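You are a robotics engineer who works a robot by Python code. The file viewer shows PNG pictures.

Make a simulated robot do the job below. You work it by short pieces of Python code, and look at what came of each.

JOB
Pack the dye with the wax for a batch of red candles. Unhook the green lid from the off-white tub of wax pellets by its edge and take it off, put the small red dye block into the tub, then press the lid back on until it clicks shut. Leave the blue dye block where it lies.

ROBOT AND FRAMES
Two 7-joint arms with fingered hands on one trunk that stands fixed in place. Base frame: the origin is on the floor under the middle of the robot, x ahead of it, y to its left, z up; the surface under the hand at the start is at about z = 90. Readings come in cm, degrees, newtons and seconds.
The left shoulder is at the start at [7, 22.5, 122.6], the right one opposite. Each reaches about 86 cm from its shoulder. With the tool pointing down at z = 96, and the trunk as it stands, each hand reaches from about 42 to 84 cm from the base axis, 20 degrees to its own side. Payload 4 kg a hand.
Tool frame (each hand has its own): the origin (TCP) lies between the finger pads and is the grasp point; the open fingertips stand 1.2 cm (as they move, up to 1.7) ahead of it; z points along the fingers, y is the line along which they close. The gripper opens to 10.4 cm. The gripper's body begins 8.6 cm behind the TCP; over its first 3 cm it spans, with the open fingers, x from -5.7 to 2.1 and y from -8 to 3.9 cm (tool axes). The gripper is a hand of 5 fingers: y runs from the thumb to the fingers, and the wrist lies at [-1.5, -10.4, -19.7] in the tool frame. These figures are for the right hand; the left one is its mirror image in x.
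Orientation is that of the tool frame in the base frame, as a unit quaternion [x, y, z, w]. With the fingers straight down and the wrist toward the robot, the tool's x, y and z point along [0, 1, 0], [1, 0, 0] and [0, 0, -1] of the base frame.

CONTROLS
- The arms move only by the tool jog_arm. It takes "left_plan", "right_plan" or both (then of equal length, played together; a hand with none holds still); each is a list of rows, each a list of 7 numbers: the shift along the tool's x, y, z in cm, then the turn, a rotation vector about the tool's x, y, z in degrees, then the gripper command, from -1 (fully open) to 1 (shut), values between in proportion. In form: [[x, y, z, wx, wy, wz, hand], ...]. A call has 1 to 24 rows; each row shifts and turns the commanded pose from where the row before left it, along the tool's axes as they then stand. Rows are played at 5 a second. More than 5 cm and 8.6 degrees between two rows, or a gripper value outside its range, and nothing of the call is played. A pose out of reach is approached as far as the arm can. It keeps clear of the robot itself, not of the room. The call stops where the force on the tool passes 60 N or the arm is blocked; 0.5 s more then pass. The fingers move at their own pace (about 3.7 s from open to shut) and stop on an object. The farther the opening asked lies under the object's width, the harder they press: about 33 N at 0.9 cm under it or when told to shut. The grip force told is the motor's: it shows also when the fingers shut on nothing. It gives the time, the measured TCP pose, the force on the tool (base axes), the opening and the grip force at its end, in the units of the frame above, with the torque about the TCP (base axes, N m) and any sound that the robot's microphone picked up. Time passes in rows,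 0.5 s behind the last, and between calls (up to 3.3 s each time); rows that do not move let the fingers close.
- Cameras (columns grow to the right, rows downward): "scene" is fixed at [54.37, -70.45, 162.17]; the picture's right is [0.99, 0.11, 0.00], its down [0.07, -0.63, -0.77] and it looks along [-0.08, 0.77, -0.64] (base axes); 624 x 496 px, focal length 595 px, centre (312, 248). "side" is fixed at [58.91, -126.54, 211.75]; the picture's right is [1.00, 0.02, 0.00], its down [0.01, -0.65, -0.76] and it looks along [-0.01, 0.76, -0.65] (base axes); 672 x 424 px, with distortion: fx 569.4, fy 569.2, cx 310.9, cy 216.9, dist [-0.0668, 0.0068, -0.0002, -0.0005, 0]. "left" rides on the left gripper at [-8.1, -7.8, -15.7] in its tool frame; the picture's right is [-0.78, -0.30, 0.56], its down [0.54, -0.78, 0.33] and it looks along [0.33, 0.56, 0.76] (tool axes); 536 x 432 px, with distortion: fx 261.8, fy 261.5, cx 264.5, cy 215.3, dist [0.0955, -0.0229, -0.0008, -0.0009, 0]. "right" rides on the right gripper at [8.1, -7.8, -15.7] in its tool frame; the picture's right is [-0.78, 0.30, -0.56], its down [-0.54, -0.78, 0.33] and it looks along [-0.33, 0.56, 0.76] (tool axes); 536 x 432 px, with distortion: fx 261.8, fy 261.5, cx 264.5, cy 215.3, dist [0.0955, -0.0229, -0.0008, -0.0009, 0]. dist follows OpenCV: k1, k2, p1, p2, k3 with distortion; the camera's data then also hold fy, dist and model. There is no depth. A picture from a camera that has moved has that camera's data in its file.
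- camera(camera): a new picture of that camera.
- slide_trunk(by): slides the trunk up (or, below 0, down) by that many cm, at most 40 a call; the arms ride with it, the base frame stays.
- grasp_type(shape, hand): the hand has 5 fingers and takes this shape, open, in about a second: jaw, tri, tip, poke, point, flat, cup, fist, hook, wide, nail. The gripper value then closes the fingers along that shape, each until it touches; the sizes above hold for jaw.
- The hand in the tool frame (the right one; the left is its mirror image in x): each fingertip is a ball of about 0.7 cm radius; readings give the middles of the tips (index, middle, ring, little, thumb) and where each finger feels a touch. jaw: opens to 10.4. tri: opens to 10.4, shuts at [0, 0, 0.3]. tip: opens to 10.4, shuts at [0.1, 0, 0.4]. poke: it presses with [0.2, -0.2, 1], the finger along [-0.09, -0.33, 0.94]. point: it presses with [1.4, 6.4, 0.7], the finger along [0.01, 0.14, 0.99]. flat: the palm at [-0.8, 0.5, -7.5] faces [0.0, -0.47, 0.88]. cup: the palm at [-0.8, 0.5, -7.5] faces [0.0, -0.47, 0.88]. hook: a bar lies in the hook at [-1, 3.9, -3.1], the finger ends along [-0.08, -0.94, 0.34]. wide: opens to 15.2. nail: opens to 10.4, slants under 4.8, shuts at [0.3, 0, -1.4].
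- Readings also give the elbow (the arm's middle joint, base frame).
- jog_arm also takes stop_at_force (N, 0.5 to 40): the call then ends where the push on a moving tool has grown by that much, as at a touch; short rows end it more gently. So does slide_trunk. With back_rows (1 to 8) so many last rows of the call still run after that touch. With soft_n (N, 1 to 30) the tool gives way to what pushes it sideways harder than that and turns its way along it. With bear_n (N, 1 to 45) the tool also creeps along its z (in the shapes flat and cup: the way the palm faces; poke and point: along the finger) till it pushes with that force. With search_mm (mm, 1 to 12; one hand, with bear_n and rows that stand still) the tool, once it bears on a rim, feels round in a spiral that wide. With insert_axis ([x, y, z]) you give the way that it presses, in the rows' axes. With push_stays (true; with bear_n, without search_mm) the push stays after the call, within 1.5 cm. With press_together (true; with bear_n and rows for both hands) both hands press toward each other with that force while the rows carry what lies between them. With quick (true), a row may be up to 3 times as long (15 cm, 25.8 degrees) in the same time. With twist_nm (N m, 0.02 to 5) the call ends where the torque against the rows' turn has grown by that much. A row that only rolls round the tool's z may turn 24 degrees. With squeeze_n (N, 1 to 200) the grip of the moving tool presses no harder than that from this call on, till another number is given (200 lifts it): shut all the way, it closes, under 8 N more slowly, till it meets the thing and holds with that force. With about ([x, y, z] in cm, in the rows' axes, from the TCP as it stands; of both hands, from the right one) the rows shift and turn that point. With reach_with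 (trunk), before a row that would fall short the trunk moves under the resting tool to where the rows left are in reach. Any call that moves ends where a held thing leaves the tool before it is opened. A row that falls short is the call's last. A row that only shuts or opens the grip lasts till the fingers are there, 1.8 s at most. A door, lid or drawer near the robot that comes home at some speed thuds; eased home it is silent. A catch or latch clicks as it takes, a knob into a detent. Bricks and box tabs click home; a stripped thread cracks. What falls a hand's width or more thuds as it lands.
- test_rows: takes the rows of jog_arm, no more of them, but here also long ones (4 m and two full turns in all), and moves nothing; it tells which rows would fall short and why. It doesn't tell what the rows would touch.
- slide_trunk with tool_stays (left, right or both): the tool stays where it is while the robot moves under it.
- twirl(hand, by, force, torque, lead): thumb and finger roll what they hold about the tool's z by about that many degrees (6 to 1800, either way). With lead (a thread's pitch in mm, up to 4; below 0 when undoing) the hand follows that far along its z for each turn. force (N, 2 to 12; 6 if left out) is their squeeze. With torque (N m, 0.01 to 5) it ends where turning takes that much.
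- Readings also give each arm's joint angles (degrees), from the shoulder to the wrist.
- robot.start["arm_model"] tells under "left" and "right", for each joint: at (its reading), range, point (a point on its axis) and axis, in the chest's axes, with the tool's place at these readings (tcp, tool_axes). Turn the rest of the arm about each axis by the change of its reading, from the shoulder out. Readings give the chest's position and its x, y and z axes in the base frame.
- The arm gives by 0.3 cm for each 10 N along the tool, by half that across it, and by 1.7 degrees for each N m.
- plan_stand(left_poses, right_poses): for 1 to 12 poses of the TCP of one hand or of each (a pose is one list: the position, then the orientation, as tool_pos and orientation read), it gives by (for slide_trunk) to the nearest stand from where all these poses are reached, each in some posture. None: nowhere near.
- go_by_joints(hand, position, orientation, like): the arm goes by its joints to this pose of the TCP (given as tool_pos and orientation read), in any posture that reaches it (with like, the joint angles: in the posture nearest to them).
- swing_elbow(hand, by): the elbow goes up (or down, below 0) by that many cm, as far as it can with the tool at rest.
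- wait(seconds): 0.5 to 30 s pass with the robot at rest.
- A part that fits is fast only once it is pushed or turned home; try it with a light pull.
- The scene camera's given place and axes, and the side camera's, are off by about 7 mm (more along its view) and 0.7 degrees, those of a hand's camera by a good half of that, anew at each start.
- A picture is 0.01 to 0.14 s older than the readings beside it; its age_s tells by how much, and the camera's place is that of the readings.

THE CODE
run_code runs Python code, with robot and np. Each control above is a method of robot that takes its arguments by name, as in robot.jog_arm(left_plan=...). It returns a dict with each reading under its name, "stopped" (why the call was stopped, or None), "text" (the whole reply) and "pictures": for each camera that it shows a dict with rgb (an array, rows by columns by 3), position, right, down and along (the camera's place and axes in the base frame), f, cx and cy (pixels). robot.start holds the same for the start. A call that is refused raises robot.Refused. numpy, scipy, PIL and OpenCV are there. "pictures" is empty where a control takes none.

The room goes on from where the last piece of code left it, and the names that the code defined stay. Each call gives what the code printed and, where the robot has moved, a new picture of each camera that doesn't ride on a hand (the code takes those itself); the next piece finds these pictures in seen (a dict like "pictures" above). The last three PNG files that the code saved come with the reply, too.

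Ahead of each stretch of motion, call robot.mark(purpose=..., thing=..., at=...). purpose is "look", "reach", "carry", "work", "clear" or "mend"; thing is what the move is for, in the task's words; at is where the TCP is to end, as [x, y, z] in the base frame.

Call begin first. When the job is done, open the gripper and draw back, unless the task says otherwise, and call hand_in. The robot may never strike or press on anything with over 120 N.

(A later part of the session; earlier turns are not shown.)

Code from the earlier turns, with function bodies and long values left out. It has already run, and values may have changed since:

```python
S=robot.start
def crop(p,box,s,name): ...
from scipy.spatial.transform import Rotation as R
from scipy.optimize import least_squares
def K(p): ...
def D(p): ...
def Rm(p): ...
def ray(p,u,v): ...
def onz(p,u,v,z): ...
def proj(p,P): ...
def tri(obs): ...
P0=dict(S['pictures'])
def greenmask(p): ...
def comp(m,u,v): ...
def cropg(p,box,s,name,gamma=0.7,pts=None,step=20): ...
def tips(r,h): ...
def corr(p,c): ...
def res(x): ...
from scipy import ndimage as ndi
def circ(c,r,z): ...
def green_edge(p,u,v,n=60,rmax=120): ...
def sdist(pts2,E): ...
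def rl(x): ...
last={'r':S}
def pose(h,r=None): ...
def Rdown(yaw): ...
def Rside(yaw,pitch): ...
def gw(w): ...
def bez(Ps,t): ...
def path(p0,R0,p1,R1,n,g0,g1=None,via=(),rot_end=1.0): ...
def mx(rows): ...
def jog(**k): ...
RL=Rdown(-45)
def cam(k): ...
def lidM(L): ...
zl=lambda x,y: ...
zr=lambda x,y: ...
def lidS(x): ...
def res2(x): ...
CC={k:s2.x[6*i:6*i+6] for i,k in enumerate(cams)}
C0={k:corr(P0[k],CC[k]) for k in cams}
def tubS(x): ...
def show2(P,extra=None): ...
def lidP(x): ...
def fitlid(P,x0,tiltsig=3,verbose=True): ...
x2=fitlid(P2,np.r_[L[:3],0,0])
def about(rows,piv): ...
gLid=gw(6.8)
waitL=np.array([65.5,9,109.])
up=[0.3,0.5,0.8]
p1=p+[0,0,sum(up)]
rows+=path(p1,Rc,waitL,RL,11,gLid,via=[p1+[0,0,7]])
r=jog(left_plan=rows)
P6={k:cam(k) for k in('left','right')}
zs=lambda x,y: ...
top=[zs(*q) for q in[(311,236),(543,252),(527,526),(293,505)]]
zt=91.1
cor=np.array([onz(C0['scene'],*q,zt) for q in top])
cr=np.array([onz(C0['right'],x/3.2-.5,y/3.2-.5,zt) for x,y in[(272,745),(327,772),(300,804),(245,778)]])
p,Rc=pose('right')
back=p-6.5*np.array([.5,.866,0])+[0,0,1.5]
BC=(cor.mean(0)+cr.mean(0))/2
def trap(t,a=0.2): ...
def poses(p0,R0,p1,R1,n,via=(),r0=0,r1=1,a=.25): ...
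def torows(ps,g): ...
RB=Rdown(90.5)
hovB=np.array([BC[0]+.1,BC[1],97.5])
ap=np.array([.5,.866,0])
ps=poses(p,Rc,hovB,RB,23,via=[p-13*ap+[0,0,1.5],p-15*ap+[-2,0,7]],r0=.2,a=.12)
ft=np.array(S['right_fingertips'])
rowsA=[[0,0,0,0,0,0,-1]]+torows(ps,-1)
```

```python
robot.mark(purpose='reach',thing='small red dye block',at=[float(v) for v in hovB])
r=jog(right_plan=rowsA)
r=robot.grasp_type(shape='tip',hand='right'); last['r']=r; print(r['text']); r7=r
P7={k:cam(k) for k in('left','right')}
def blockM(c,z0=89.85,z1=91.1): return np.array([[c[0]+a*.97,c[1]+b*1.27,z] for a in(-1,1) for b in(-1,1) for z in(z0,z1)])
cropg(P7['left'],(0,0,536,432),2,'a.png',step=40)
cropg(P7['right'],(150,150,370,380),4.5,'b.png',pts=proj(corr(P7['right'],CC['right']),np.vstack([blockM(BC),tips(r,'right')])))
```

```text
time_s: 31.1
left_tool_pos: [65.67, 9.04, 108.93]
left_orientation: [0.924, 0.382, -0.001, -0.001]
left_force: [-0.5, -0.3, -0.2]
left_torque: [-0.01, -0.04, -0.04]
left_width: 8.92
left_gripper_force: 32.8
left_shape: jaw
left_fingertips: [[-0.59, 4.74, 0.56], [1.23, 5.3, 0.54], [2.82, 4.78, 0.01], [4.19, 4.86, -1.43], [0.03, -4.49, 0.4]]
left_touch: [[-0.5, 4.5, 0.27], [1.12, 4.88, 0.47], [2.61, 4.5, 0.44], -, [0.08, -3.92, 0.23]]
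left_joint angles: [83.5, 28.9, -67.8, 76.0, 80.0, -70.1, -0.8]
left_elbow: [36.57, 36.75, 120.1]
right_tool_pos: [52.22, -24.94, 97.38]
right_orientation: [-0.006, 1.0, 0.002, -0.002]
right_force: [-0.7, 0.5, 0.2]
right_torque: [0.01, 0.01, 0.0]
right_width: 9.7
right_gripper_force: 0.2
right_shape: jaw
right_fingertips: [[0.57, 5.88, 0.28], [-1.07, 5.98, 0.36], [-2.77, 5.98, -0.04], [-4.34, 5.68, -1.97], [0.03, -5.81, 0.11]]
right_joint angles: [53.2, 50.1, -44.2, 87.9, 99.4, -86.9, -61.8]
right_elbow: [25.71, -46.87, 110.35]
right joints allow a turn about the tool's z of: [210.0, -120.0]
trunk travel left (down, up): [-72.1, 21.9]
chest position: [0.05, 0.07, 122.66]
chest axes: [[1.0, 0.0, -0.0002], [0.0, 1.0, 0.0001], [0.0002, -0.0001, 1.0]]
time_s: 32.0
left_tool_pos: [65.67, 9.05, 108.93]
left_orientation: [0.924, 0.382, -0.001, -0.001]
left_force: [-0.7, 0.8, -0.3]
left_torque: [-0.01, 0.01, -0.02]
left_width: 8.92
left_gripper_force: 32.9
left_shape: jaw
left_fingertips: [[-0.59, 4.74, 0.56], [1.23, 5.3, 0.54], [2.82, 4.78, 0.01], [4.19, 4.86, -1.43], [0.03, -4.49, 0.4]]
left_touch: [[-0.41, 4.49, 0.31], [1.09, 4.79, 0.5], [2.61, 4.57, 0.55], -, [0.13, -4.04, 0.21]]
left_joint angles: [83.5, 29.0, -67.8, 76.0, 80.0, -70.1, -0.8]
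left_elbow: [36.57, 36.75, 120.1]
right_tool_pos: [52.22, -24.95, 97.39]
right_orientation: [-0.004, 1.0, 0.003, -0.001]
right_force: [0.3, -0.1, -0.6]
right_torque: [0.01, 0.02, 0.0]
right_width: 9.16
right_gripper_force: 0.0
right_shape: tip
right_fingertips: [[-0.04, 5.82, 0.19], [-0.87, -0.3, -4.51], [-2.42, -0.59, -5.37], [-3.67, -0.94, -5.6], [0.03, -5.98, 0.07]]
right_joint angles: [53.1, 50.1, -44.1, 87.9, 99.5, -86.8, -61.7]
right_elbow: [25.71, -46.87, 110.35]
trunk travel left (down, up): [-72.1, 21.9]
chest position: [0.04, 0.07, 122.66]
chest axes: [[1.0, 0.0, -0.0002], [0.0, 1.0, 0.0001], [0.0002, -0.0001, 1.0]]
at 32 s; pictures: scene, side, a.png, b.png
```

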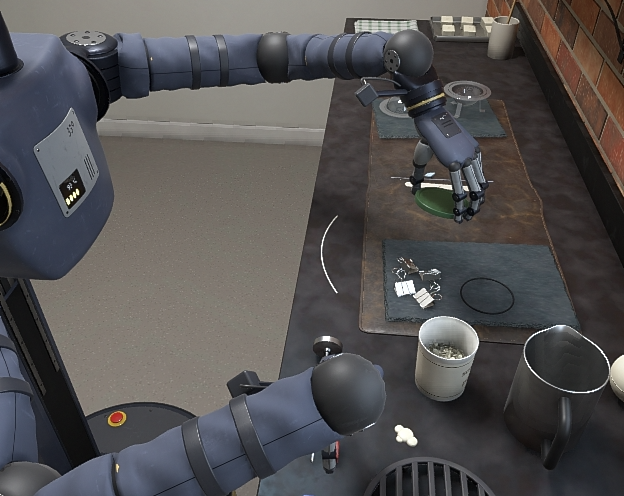

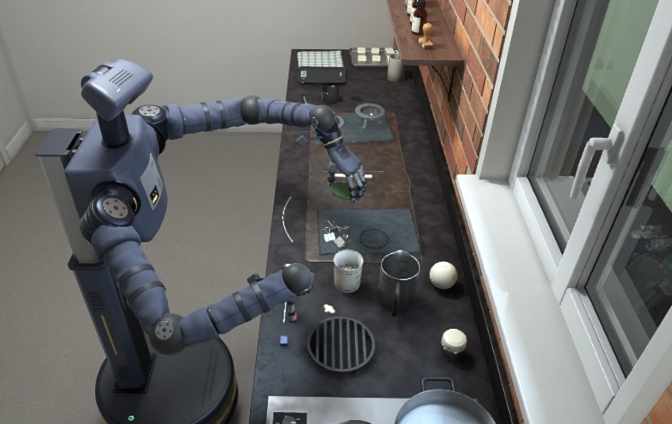

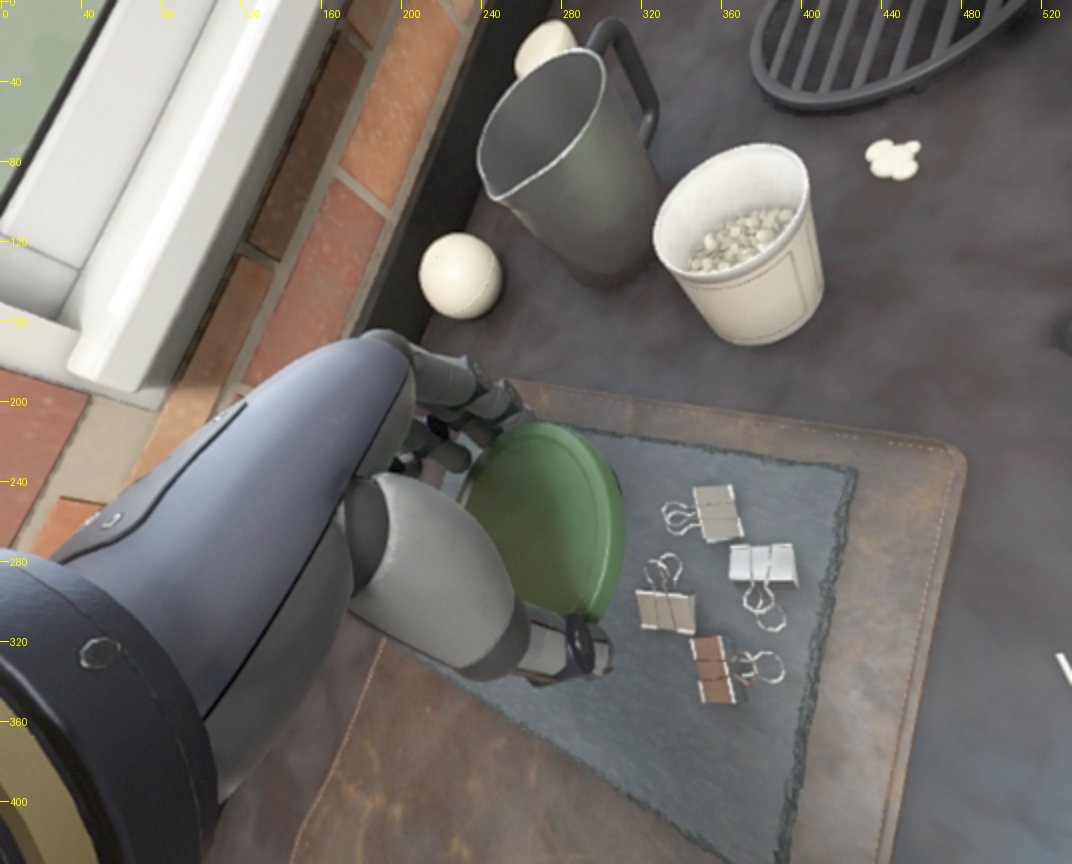

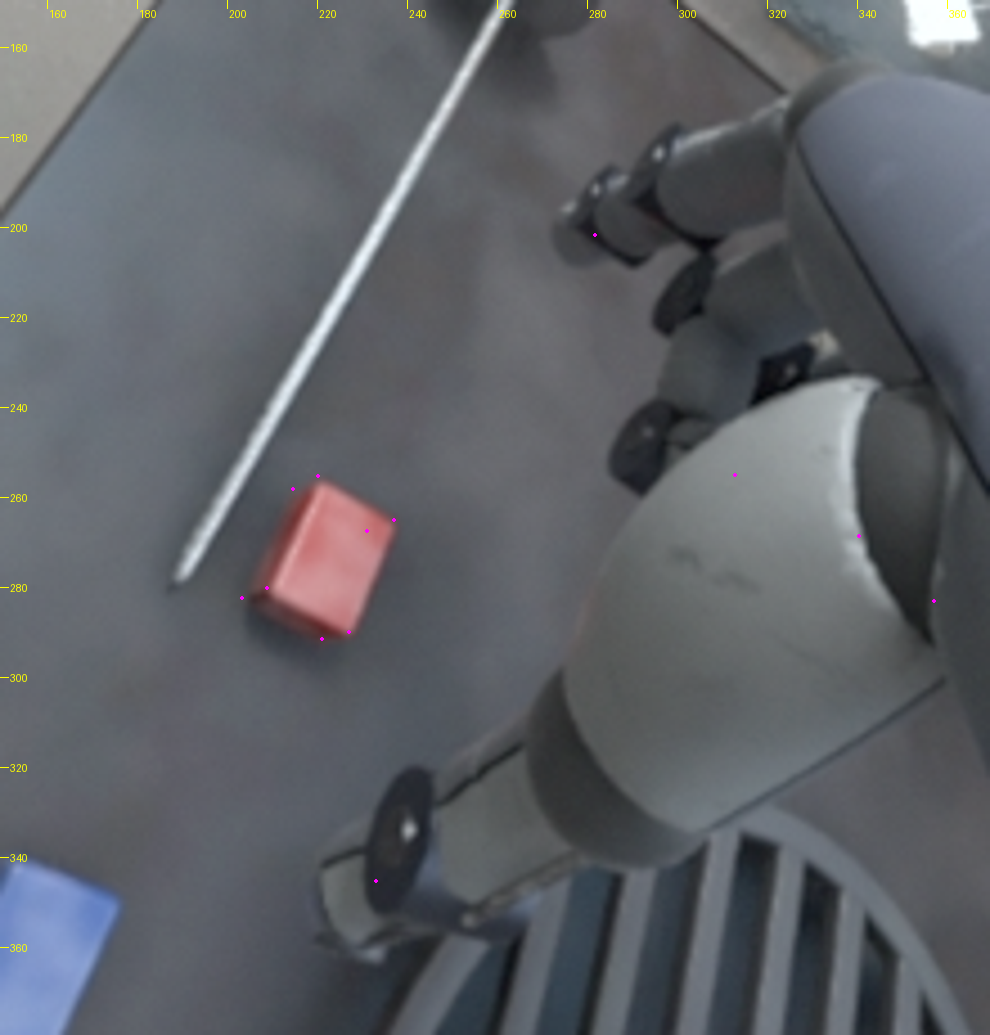

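```python
def lid_in_hand(P,r,x0):
    p,Rq=pose('left',r); x=fitlid(P,np.r_[p+Rq.apply(x0),0,0],tiltsig=6)
    n=R.from_rotvec(np.radians([x[3],x[4],0])).apply([0,0,1])
    print('in hand',np.round(Rq.inv().apply(x[:3]-p),2),np.round(Rq.inv().apply(n),3)); return x
x7=lid_in_hand({'left':P7['left'],'scene':seen['scene']},r7,[.7,.3,-.2])
gB=np.array([52.08,-24.95,91.1])
robot.mark(purpose='reach',thing='small red dye block',at=[float(v) for v in gB])
rows=path(*pose('right'),gB,RB,10,gw(4.4),via=[gB+[0,0,3]])
r=jog(right_plan=rows,left_plan=[[0,0,0,0,0,0,gLid]]*len(rows),squeeze_n=12,stop_at_force=4)
P8={k:cam(k) for k in('left','right','scene')}
x8=lid_in_hand({k:P8[k] for k in('left','scene')},r,[.7,.3,-.2])
cropg(P8['left'],(180,170,360,360),4.5,'a.png',pts=proj(corr(P8['left'],CC['left']),lidP(x8)[::3]))
cropg(P8['right'],(170,170,350,350),5,'b.png',pts=proj(corr(P8['right'],CC['right']),np.vstack([blockM(BC),tips(r,'right')])))
```

```text
[ 66.56   9.67 108.7   -8.69   9.42] {'left': 40, 'scene': 70} 0.44
in hand [1.07 0.2  0.23] [ 0.221  0.006 -0.975]
time_s: 35.3
left_tool_pos: [65.67, 9.05, 108.93]
left_orientation: [0.924, 0.382, -0.001, -0.001]
left_force: [-0.3, 0.2, -1.1]
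left_torque: [-0.02, -0.03, 0.0]
left_width: 8.84
left_gripper_force: 11.9
left_shape: jaw
left_fingertips: [[-0.51, 4.85, 0.52], [1.14, 5.24, 0.45], [2.71, 4.65, -0.04], [4.23, 4.79, -1.52], [0.05, -4.72, 0.38]]
left_touch: [[-0.34, 4.23, 0.32], [0.98, 4.6, 0.47], [2.58, 4.42, 0.58], -, [0.08, -4.16, 0.34]]
left_joint angles: [83.5, 29.0, -67.8, 76.0, 80.0, -70.1, -0.8]
left_elbow: [36.57, 36.75, 120.1]
right_tool_pos: [52.01, -24.93, 91.16]
right_orientation: [-0.005, 1.0, -0.002, -0.002]
right_force: [0.0, 0.0, 1.7]
right_torque: [-0.03, 0.0, -0.01]
right_width: 4.45
right_gripper_force: 0.0
right_shape: tip
right_fingertips: [[0.01, 2.89, 0.39], [-0.87, -0.34, -4.73], [-2.53, -0.72, -5.52], [-3.6, -0.78, -6.16], [-0.08, -3.0, 0.27]]
right_touch: [[0.44, 3.13, 1.21], -, -, -, [0.44, -3.45, 1.15]]
right_joint angles: [47.4, 48.8, -45.4, 85.4, 96.4, -81.8, -66.7]
right_elbow: [24.96, -46.39, 108.41]
left joints allow a turn about the tool's z of: [60.0, -140.0]
right joints allow a turn about the tool's z of: [210.0, -120.0]
trunk travel left (down, up): [-72.1, 21.9]
chest position: [0.04, 0.07, 122.66]
chest axes: [[1.0, 0.0, -0.0002], [0.0, 1.0, 0.0001], [0.0002, -0.0001, 1.0]]
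[ 66.45   9.75 108.73  -9.35  10.06] {'left': 43, 'scene': 70} 0.5
in hand [1.04 0.05 0.2 ] [ 0.236  0.006 -0.972]
at 35 s; pictures: scene, side, a.png, b.png
```

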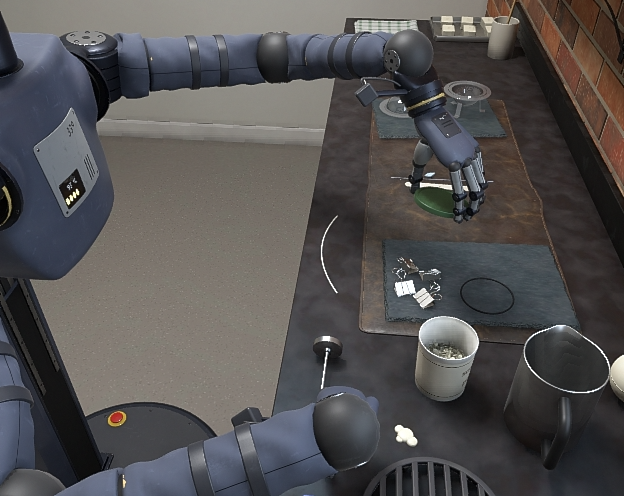

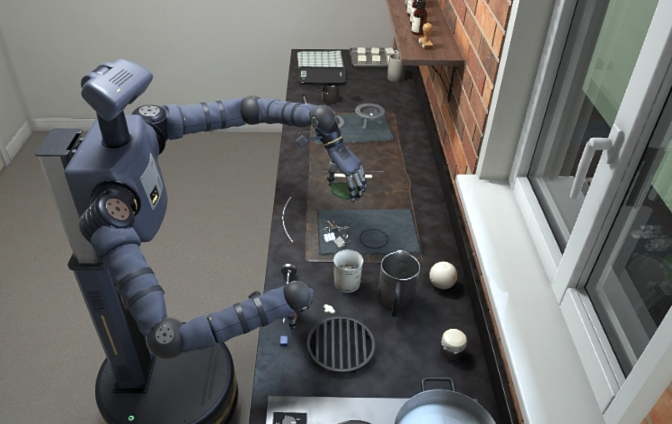

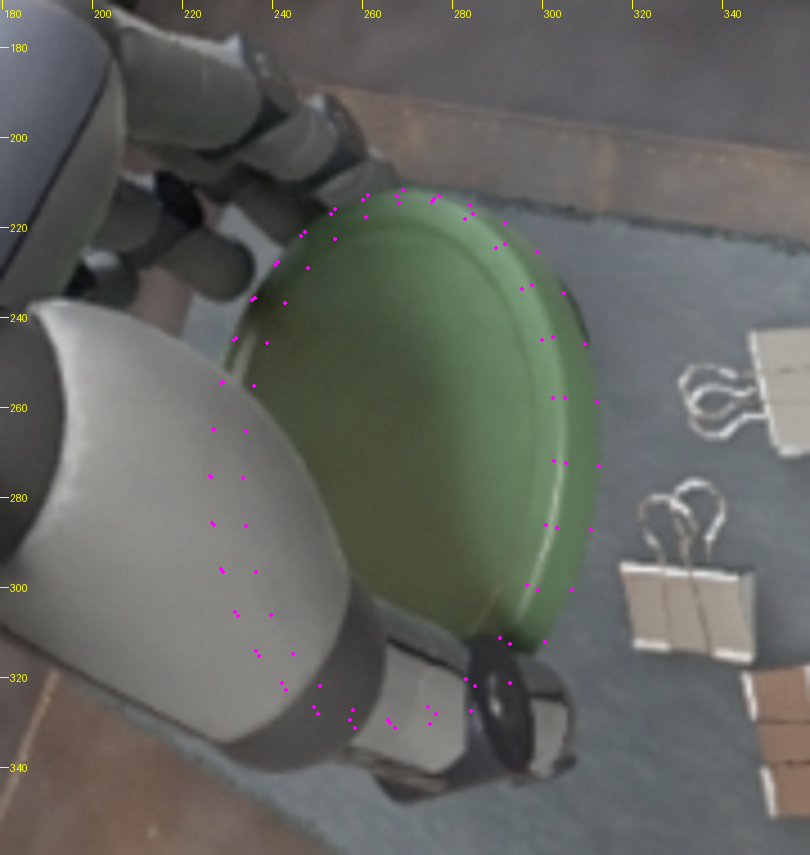

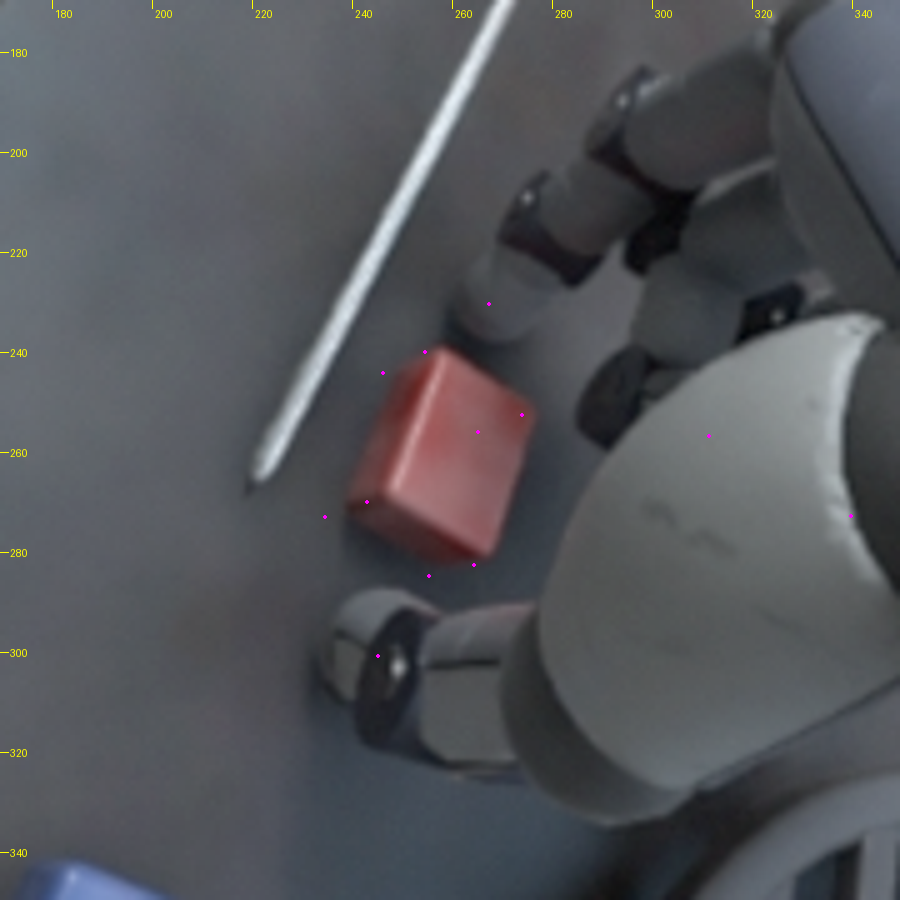

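```python
gBk=gw(1.2)
r=jog(right_plan=[[-0.08,0.05,-0.06,0,0,0,gw(3.8)]]+[[0,0,0,0,0,0,gBk]]*2,squeeze_n=9)
RD=Rdown(55); overT=np.array([67.15,-11.25,103.5])
ok=2.0<r['right_width']<3.0
if ok:
    p,Rc=pose('right')
    rows=torows(poses(p,Rc,overT,RD,16,via=[p+[0,0,13],overT+[-7,-6,3]],r0=.15,a=.3),gBk)
    t=robot.test_rows(right_plan=rows+[[0,0,3.8,0,0,0,gBk]])['text']; print(mx(rows),t)
    if t.startswith('every row'):
        robot.mark(purpose='carry',thing='small red dye block',at=[float(v) for v in overT])
        r=jog(right_plan=rows)
r9=r
P9={k:cam(k) for k in('left','right','scene')}
x9=lid_in_hand({k:P9[k] for k in('left','scene')},r,[1,.1,.2])
cropg(P9['left'],(230,0,480,200),4,'a.png')
cropg(P9['right'],(160,150,360,360),5,'b.png',pts=proj(corr(P9['right'],CC['right']),tips(r,'right')))
```

```text
time_s: 36.9
left_tool_pos: [65.66, 9.05, 108.94]
left_orientation: [0.924, 0.382, -0.001, -0.001]
left_force: [0.2, 0.3, 0.0]
left_mean force: [0.17, -0.29, -0.37]
left_torque: [0.02, -0.02, 0.0]
left_width: 8.84
left_gripper_force: 12.3
left_shape: jaw
left_fingertips: [[-0.54, 4.81, 0.57], [1.14, 5.24, 0.45], [2.82, 4.81, -0.04], [4.23, 4.79, -1.52], [0.05, -4.72, 0.38]]
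left_touch: [[-0.49, 4.35, 0.32], [1.04, 4.59, 0.5], [2.48, 4.41, 0.5], -, [0.1, -4.22, 0.36]]
left_joint angles: [83.5, 29.0, -67.8, 76.0, 80.0, -70.1, -0.8]
left_elbow: [36.57, 36.75, 120.1]
right_tool_pos: [52.11, -24.92, 91.27]
right_orientation: [-0.005, 1.0, -0.002, -0.002]
right_force: [0.5, -0.2, -0.3]
right_mean force: [0.0, 0.32, -0.05]
right_torque: [-0.02, -0.01, 0.0]
right_width: 2.46
right_gripper_force: 8.1
right_shape: tip
right_fingertips: [[-0.09, 1.9, 0.41], [-0.87, -0.32, -5.53], [-2.48, -0.64, -6.16], [-3.61, -0.7, -6.81], [0.04, -1.76, 0.16]]
right_touch: [[0.02, 1.41, 0.34], -, -, -, [0.0, -1.25, 0.16]]
right_joint angles: [47.5, 48.8, -45.4, 85.4, 96.4, -81.9, -66.6]
right_elbow: [24.92, -46.29, 108.02]
right joints allow a turn about the tool's z of: [210.0, -120.0]
trunk travel left (down, up): [-72.1, 21.9]
chest position: [0.03, 0.08, 122.66]
chest axes: [[1.0, 0.0, -0.0001], [0.0, 1.0, 0.0], [0.0001, 0.0, 1.0]]
(np.float64(2.48), np.float64(2.97)) every row is in reach
right fingertips at the last pose, as now bent (base frame): [[68.1, -9.7, 99.3], [67.5, -12.1, 105.2], [68.7, -13.3, 106.0], [69.6, -13.9, 106.5], [66.0, -12.8, 99.5]]
time_s: 40.4
left_tool_pos: [65.68, 9.07, 108.92]
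left_orientation: [0.924, 0.382, -0.001, -0.001]
left_force: [0.3, 0.6, 0.4]
left_torque: [-0.02, -0.03, -0.01]
left_width: 8.84
left_gripper_force: 12.1
left_shape: jaw
left_fingertips: [[-0.54, 4.81, 0.57], [1.14, 5.24, 0.45], [2.82, 4.81, -0.04], [4.23, 4.79, -1.52], [0.05, -4.72, 0.38]]
left_touch: [[-0.54, 4.34, 0.42], [0.99, 4.58, 0.47], [2.62, 4.4, 0.44], -, [0.1, -4.2, 0.25]]
left_joint angles: [83.5, 28.9, -67.8, 76.0, 80.0, -70.1, -0.8]
left_elbow: [36.57, 36.75, 120.1]
right_tool_pos: [67.06, -11.29, 103.45]
right_orientation: [0.301, 0.954, 0.001, 0.003]
right_force: [0.2, 0.1, -0.1]
right_torque: [0.0, 0.0, -0.02]
right_width: 2.46
right_gripper_force: 8.8
right_shape: tip
right_fingertips: [[-0.01, 1.86, 0.27], [-0.9, -0.3, -5.82], [-2.48, -0.5, -6.5], [-3.73, -0.5, -6.96], [0.04, -1.76, 0.16]]
right_touch: [[0.01, 1.46, 0.28], -, -, -, [-0.04, -1.22, 0.2]]
right_joint angles: [70.8, 25.1, -51.7, 68.6, 75.0, -74.8, -22.0]
right_elbow: [36.04, -35.2, 113.94]
right joints allow a turn about the tool's z of: [150.0, -40.0]
trunk travel left (down, up): [-72.1, 21.9]
chest position: [0.05, 0.09, 122.65]
chest axes: [[1.0, 0.0, -0.0003], [0.0, 1.0, -0.0001], [0.0003, 0.0001, 1.0]]
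[ 66.44   9.76 108.71  -8.75  10.04] {'left': 41, 'scene': 51} 0.53
in hand [1.02 0.05 0.21] [ 0.229  0.013 -0.973]
at 40 s; pictures: scene, side, a.png, b.png
```

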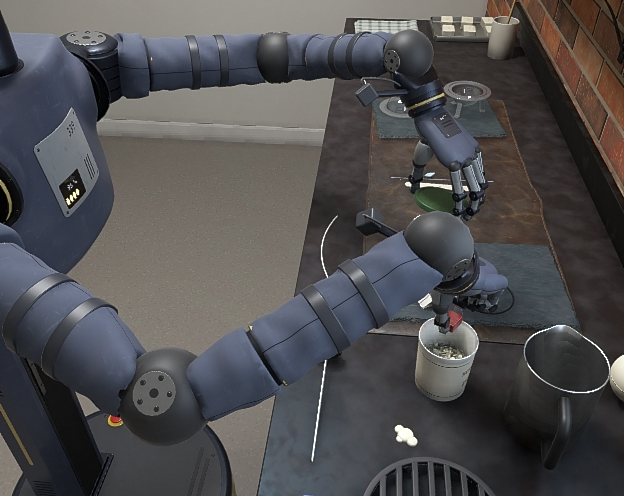

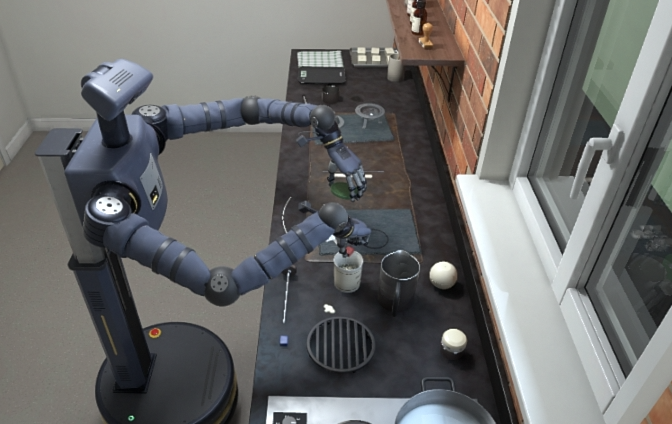

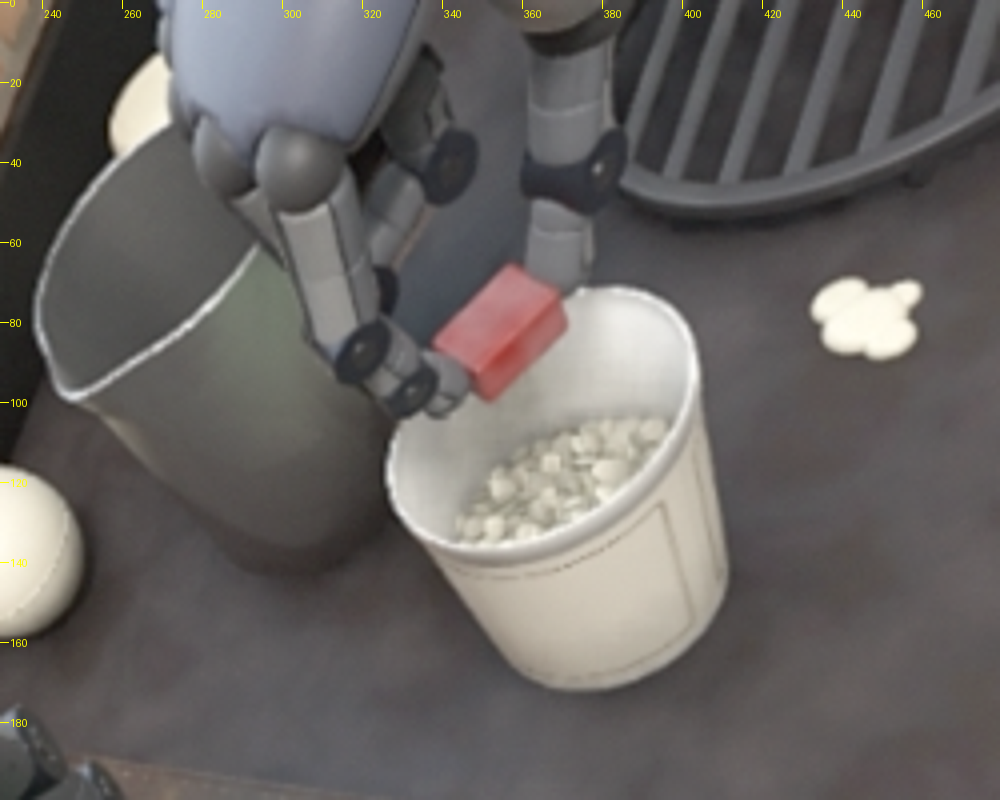

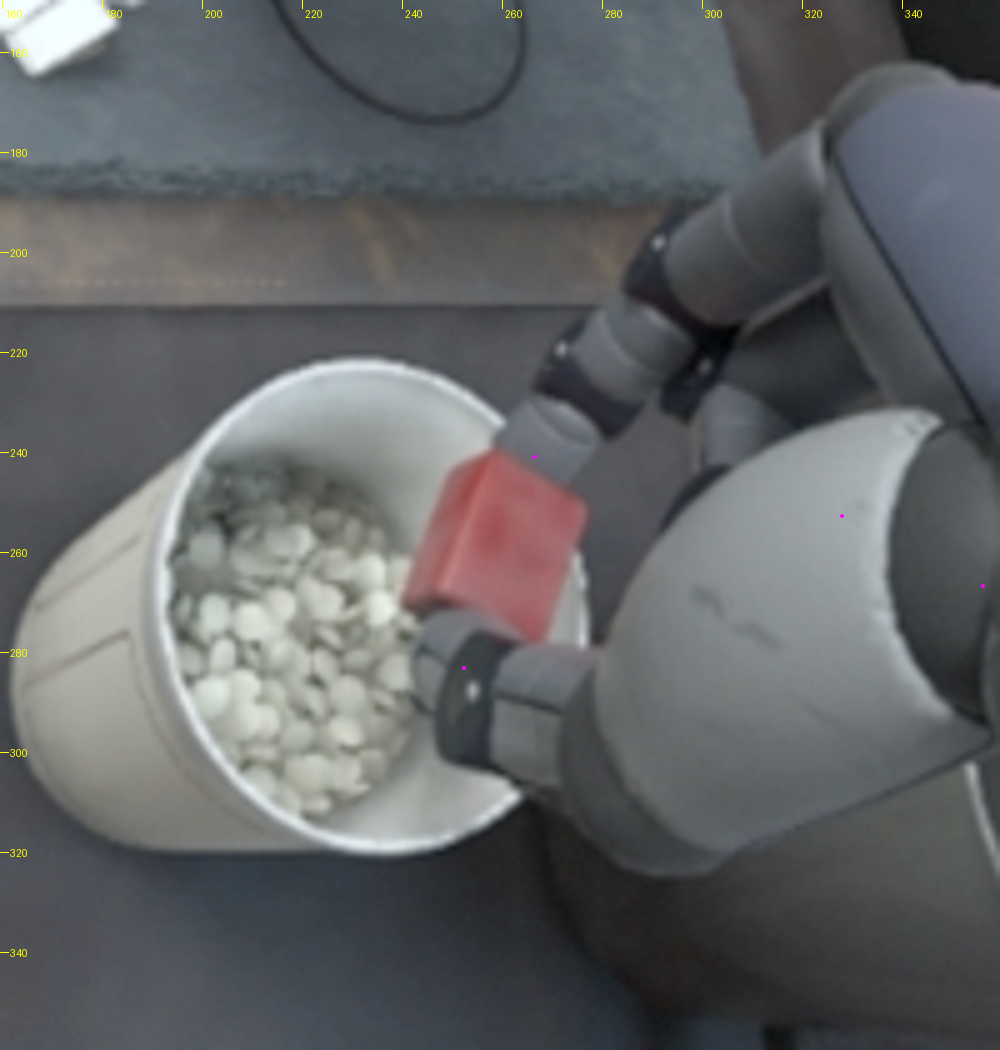

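```python
C9={k:corr(P9[k],CC[k]) for k in P9}
za=lambda x,y:(230+x/4-.5,y/4-.5); zb=lambda x,y:(160+x/5-.5,150+y/5-.5)
def ridge(p,c,x,n=72,w=3):
    im=np.asarray(p['rgb']).astype(float).mean(2); a=np.linspace(0,2*np.pi,n,endpoint=False)
    U=proj(c,np.c_[x[0]+x[3]*np.cos(a),x[1]+x[3]*np.sin(a),np.full(n,x[2])]); Tn=np.roll(U,-1,0)-np.roll(U,1,0); N=np.c_[Tn[:,1],-Tn[:,0]]; N/=np.linalg.norm(N,axis=1)[:,None]
    t=np.arange(-w,w,.1); out=[]
    for u,nn in zip(U,N):
        q=u+t[:,None]*nn; s=ndi.map_coordinates(im,[q[:,1],q[:,0]],order=3); i=s.argmax()
        if 3<i<len(t)-4 and s[i]>170: out.append(q[i])
    return np.array(out)
Er={'right':np.array([zb(*q) for q in[(360,364),(260,392),(195,460),(167,570),(180,690),(240,785),(310,838),(390,850),(470,830),(515,795),(500,418),(440,379)]]),
'left':np.array([za(*q) for q in[(620,289),(680,315),(697,370),(675,445),(610,508),(540,543),(480,550),(420,533),(390,480)]])}
f=lambda x:np.concatenate([sdist(proj(C9[k],circ(x[:2],x[3],x[2])),Er[k]) for k in Er])
xr=least_squares(f,[67.2,-11.2,100,4]).x; print(xr)
Er={k:ridge(P9[k],C9[k],xr) for k in P9}
s=least_squares(f,xr,loss='cauchy',f_scale=.5); xr=s.x; print(xr,{k:len(Er[k]) for k in Er},np.std(s.fun))
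p,Rc=pose('right',r9)
for n,a,b in[('DIP',(415,392),(562,349)),('PIP',(366,350),(659,243)),('thIP',(605,172),(473,691)),('thMCP',(555,10),(660,770)),('midDIP',(440,165),(705,505))]:
    X,e=tri([(C9['left'],*za(*a)),(C9['right'],*zb(*b))]); print(n,np.round(Rc.inv().apply(X-p),2),e)
for z in(94,94.5,95,95.5): print(z,[np.round(np.linalg.norm(onz(C9[k],*q,z)[:2]-xr[:2]),2) for k,q in(('left',za(560,432)),('left',za(490,475)),('right',zb(345,500)),('right',zb(390,765)))])
```

```text
[ 67.18682202 -11.11001826  99.77818448   4.06700977]
[ 67.20263099 -11.16227007  99.71768492   4.02924467] {'left': 50, 'right': 48, 'scene': 58} 0.49202597414251775
DIP [ 0.93  2.8  -1.19] [array([-0.3, -0.1]), array([-0.5,  0.1])]
PIP [ 1.27  3.44 -3.61] [array([-0.6, -0.3]), array([-0.8,  0.1])]
thIP [ 0.99 -2.83 -1.92] [array([-1.1, -0.4]), array([-1.7,  0.2])]
thMCP [-0.19 -3.5  -4.74] [array([1.5, 0.7]), array([ 2.7, -0.3])]
midDIP [-0.12 -0.2  -4.38] [array([0.6, 0.4]), array([ 1.1, -0.1])]
94 [np.float64(4.3), np.float64(4.46), np.float64(3.78), np.float64(3.88)]
94.5 [np.float64(3.85), np.float64(4.03), np.float64(3.52), np.float64(3.68)]
95 [np.float64(3.4), np.float64(3.61), np.float64(3.27), np.float64(3.5)]
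95.5 [np.float64(2.95), np.float64(3.2), np.float64(3.02), np.float64(3.33)]
at 40 s; pictures: none, as the robot has not moved
```

```python
inT=np.array([xr[0],xr[1],99.3])
robot.mark(purpose='carry',thing='small red dye block into the tub',at=[float(v) for v in inT])
p,Rc=pose('right')
r=jog(right_plan=path(p,Rc,inT,Rc,6,gBk,via=[inT+[0,0,2]]),stop_at_force=3)
if r['stopped'] is None:
    r=jog(right_plan=[[0,0,0,0,0,0,gw(3.2)]])
P10={k:cam(k) for k in('left','right')}
cropg(P10['left'],(230,0,480,200),4,'a.png')
cropg(P10['right'],(160,150,360,360),5,'b.png')
```

```text
time_s: 42.5
left_tool_pos: [65.68, 9.06, 108.92]
left_orientation: [0.924, 0.382, -0.001, -0.001]
left_force: [-0.5, 0.2, 0.3]
left_torque: [-0.03, -0.05, 0.01]
left_width: 8.84
left_gripper_force: 12.0
left_shape: jaw
left_fingertips: [[-0.54, 4.81, 0.57], [1.14, 5.24, 0.45], [2.82, 4.81, -0.04], [4.23, 4.79, -1.52], [0.05, -4.72, 0.38]]
left_touch: [[-0.48, 4.3, 0.39], [0.97, 4.58, 0.53], [2.54, 4.43, 0.51], -, [0.14, -4.25, 0.24]]
left_joint angles: [83.5, 28.9, -67.8, 76.0, 80.0, -70.1, -0.8]
left_elbow: [36.57, 36.75, 120.1]
right_tool_pos: [67.24, -11.02, 99.46]
right_orientation: [0.3, 0.954, 0.002, 0.005]
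right_force: [-0.7, 1.2, -0.3]
right_torque: [0.01, -0.03, 0.01]
right_width: 2.46
right_gripper_force: 9.2
right_shape: tip
right_fingertips: [[-0.01, 1.86, 0.27], [-0.9, -0.3, -5.82], [-2.48, -0.5, -6.5], [-3.73, -0.5, -6.96], [0.04, -1.76, 0.16]]
right_touch: [[0.02, 1.4, 0.35], -, -, -, [0.05, -1.15, 0.2]]
right_joint angles: [66.9, 24.6, -52.2, 67.8, 73.4, -71.0, -23.8]
right_elbow: [35.64, -34.88, 112.01]
right joints allow a turn about the tool's z of: [150.0, -40.0]
trunk travel left (down, up): [-72.1, 21.9]
chest position: [0.05, 0.08, 122.65]
chest axes: [[1.0, 0.0, -0.0003], [0.0, 1.0, 0.0], [0.0003, 0.0, 1.0]]
time_s: 43.8
left_tool_pos: [65.67, 9.06, 108.93]
left_orientation: [0.924, 0.382, -0.001, -0.001]
left_force: [-0.2, 0.6, -0.2]
left_mean force: [-0.38, 0.07, -0.02]
left_torque: [0.01, 0.01, 0.0]
left_width: 8.84
left_gripper_force: 12.3
left_shape: jaw
left_fingertips: [[-0.54, 4.81, 0.57], [1.14, 5.24, 0.45], [2.82, 4.81, -0.04], [4.23, 4.79, -1.52], [0.05, -4.72, 0.38]]
left_touch: [[-0.57, 4.33, 0.41], [1.03, 4.66, 0.49], [2.57, 4.37, 0.5], -, [0.1, -4.24, 0.19]]
left_joint angles: [83.5, 28.9, -67.8, 76.0, 80.0, -70.1, -0.8]
left_elbow: [36.57, 36.75, 120.1]
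right_tool_pos: [67.23, -11.05, 99.47]
right_orientation: [0.3, 0.954, 0.001, 0.004]
right_force: [-0.1, 0.9, -0.6]
right_mean force: [-0.19, -0.01, -0.15]
right_torque: [0.03, -0.04, -0.02]
right_width: 3.29
right_gripper_force: 0.0
right_shape: tip
right_fingertips: [[0.01, 2.28, 0.34], [-0.91, -0.3, -5.08], [-2.54, -0.63, -6.01], [-3.73, -0.79, -6.58], [-0.03, -2.41, 0.29]]
right_joint angles: [66.9, 24.6, -52.2, 67.8, 73.4, -71.0, -23.8]
right_elbow: [35.64, -34.88, 112.01]
right joints allow a turn about the tool's z of: [150.0, -40.0]
trunk travel left (down, up): [-72.1, 21.9]
chest position: [0.05, 0.08, 122.65]
chest axes: [[1.0, 0.0, -0.0002], [0.0, 1.0, 0.0], [0.0002, 0.0, 1.0]]
at 44 s; pictures: scene, side, a.png, b.png
```

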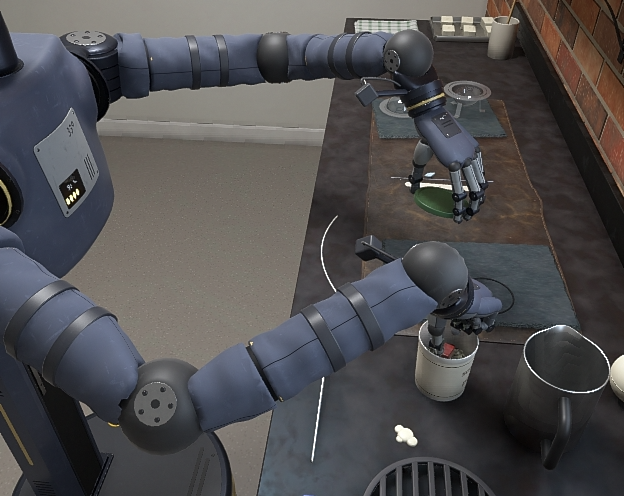

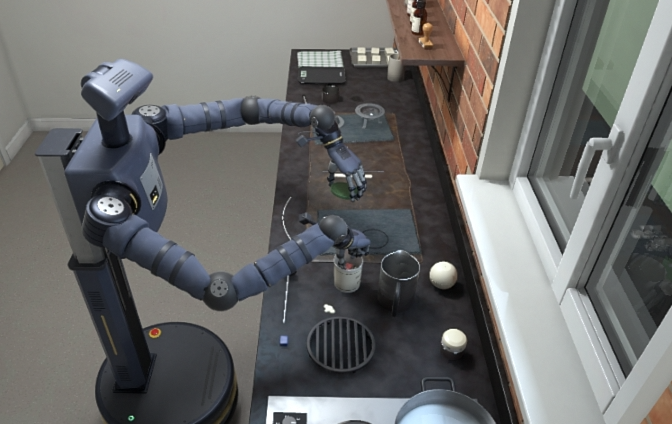

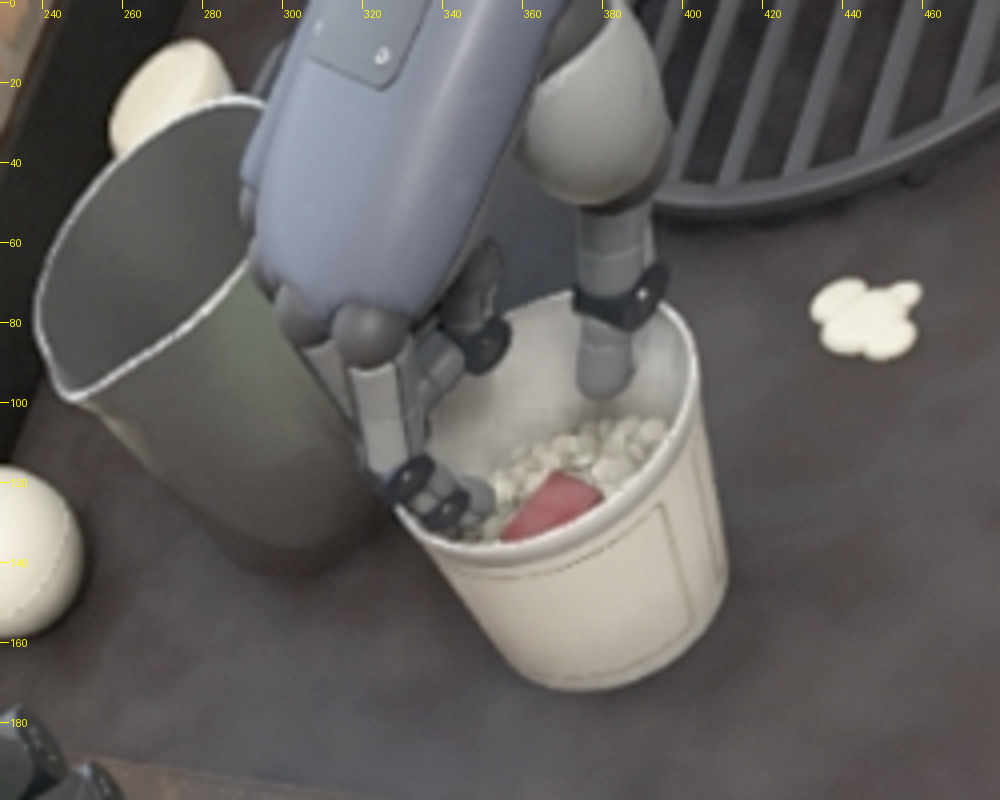

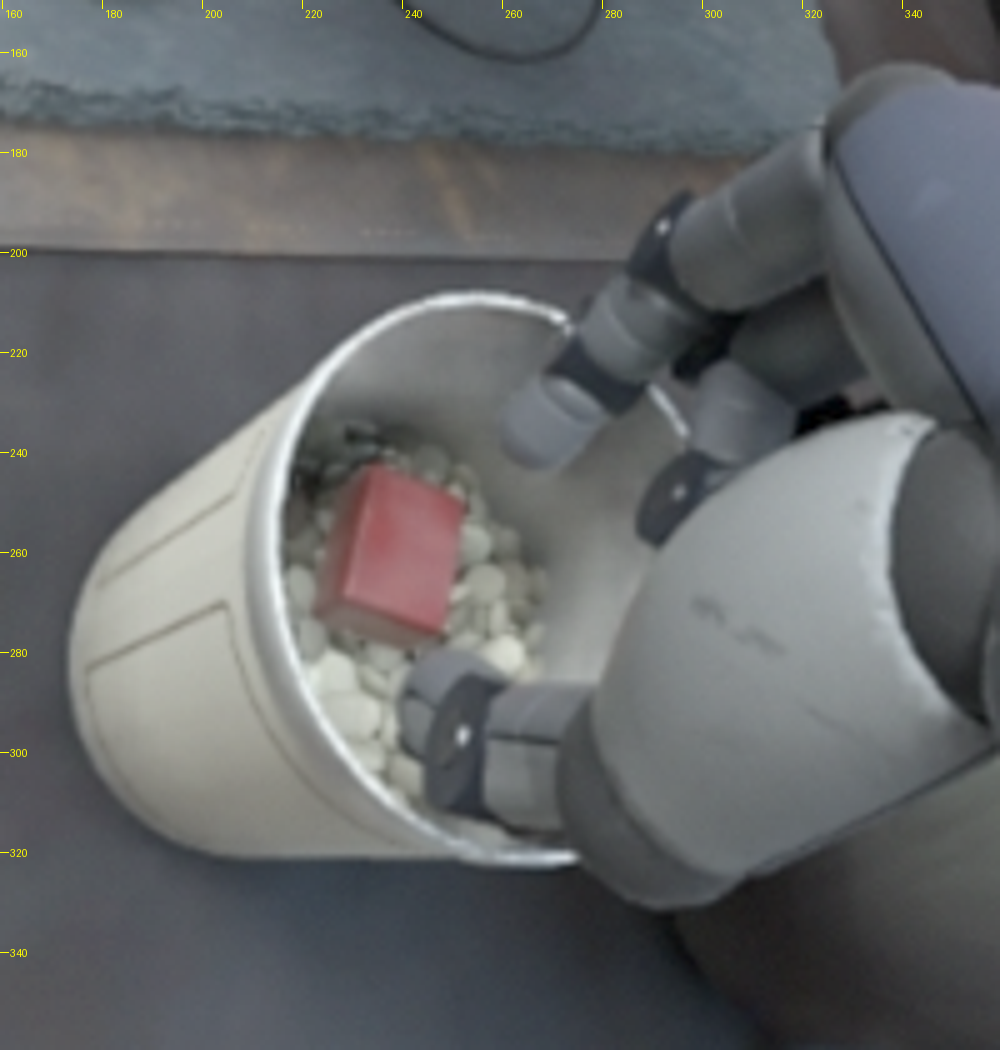

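```python
def level_pose(xl,r,centre):
    p,Rq=pose('left',r); Rt=R.from_rotvec(np.radians([xl[3],xl[4],0])).inv()
    return np.array(centre)-Rt.apply(xl[:3]-p),Rt*Rq
xl=(x8+x9)/2
pL,RLv=level_pose(xl,last['r'],[xr[0],xr[1],102.3])
p,Rc=pose('right'); park=np.array([58.5,-31,106.]); RP=Rdown(35)
psR=poses(p,Rc,park,RP,12,via=[p+[0,0,9],p+[-1,-4,10]],r0=.25,a=.3)
q,Rq=pose('left')
psL=poses(q,Rq,pL,RLv,14,via=[pL+[0,3,6.5]],a=.35)
psR=psR+[psR[-1]]*8; psL=[psL[0]]*6+psL
def body(ps,h):
    s=1 if h=='right' else -1
    B=np.array([[8.1*s,-7.8,-15.7],[0,0,0],[0,5,-2],[0,-5,-2],[-1.5*s,0,-9],[-1.5*s,-10.4,-19.7]]); return ps[0]+ps[1].apply(B)
dmin=[np.linalg.norm(body(a,'right')[:,None]-body(b,'left')[None],axis=2).min().round(1) for a,b in zip(psR,psL)]
rowsR=torows(psR,[gw(3.2)]*4+[-1]*16); rowsL=torows(psL,gLid)
t=robot.test_rows(left_plan=rowsL+[[*map(float,RLv.inv().apply([0,0,-3.5])),0,0,0,gLid]],right_plan=rowsR+[[0]*6+[-1]])['text']
print(min(dmin),mx(rowsR),mx(rowsL),[np.round(a[0]-p,1) for a in psR[:4]],t)
if t.startswith('every row') and min(dmin)>10 and mx(rowsR)[0]<5:
    robot.mark(purpose='carry',thing='green lid back onto the tub',at=[float(v) for v in pL])
    r=jog(left_plan=rowsL,right_plan=rowsR); r11=r
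    P11={k:cam(k) for k in('left','right','scene')}
    x11=fitlid(P11,np.array([xr[0],xr[1],102.3,0,0]),tiltsig=6)
    ex=np.vstack([lidP(x11)[::3],circ(xr[:2],xr[3],xr[2])[::2]])
    C11={k:corr(P11[k],CC[k]) for k in P11}
    for k,n in zip(P11,('a.png','b.png','c.png')):
        u,v=proj(C11[k],[xr[0],xr[1],100])[0].astype(int); w=90 if k=='left' else 60
        cropg(P11[k],(u-w,v-w,u+w,v+w),450/w,n,pts=proj(C11[k],ex))
```

```text
14.1 (np.float64(4.28), np.float64(2.54)) (np.float64(2.94), np.float64(1.1)) [array([0., 0., 0.]), array([-0. , -0. ,  0.4]), array([-0. , -0.1,  1.7]), array([-0.1, -0.3,  3.5])] every row is in reach
left fingertips at the last pose, as now bent (base frame): [[69.4, -15.6, 98.2], [70.8, -14.7, 98.6], [71.6, -13.3, 99.5], [72.4, -12.5, 101.3], [63.1, -8.4, 98.4]]
right fingertips at the last pose, as now bent (base frame): [[60.3, -29.8, 105.5], [58.7, -31.9, 110.6], [59.3, -33.6, 111.5], [60.0, -34.6, 112.1], [56.5, -32.5, 105.6]]
time_s: 49.6
left_tool_pos: [66.43, -11.72, 102.3]
left_orientation: [0.918, 0.379, 0.112, -0.039]
left_force: [0.4, 1.0, -0.4]
left_torque: [0.02, 0.01, 0.0]
left_width: 8.84
left_gripper_force: 11.4
left_shape: jaw
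left_fingertips: [[-0.54, 4.81, 0.57], [1.02, 5.1, 0.54], [2.82, 4.81, -0.04], [4.23, 4.79, -1.52], [0.13, -4.68, 0.35]]
left_touch: [[-0.52, 4.27, 0.52], [0.98, 4.51, 0.44], [2.63, 4.47, 0.47], -, [0.1, -4.18, 0.25]]
left_joint angles: [84.2, -1.5, -81.7, 60.1, 57.5, -61.5, 16.3]
left_elbow: [40.02, 19.99, 119.89]
right_tool_pos: [58.36, -31.14, 105.84]
right_orientation: [0.462, 0.887, -0.001, 0.0]
right_force: [0.2, -1.7, 0.8]
right_torque: [0.01, -0.02, 0.04]
right_width: 9.26
right_gripper_force: 0.1
right_shape: tip
right_fingertips: [[0.08, 5.82, 0.11], [-0.82, -0.25, -4.68], [-2.57, -0.7, -5.61], [-3.72, -0.7, -6.17], [0.0, -5.92, 0.18]]
right_joint angles: [59.4, 57.5, -41.5, 94.1, 79.6, -75.7, -7.9]
right_elbow: [24.11, -49.85, 114.73]
left joints allow a turn about the tool's z of: [40.0, -70.0]
right joints allow a turn about the tool's z of: [190.0, -140.0]
trunk travel left (down, up): [-72.1, 21.9]
chest position: [-0.0, 0.04, 122.57]
chest axes: [[1.0, 0.0, -0.0001], [0.0, 1.0, 0.0001], [0.0001, -0.0001, 1.0]]
[ 67.39 -10.91 102.4    1.37  -1.24] {'left': 48, 'right': 79, 'scene': 43} 0.6
at 50 s; pictures: scene, side, a.png, b.png, c.png
```

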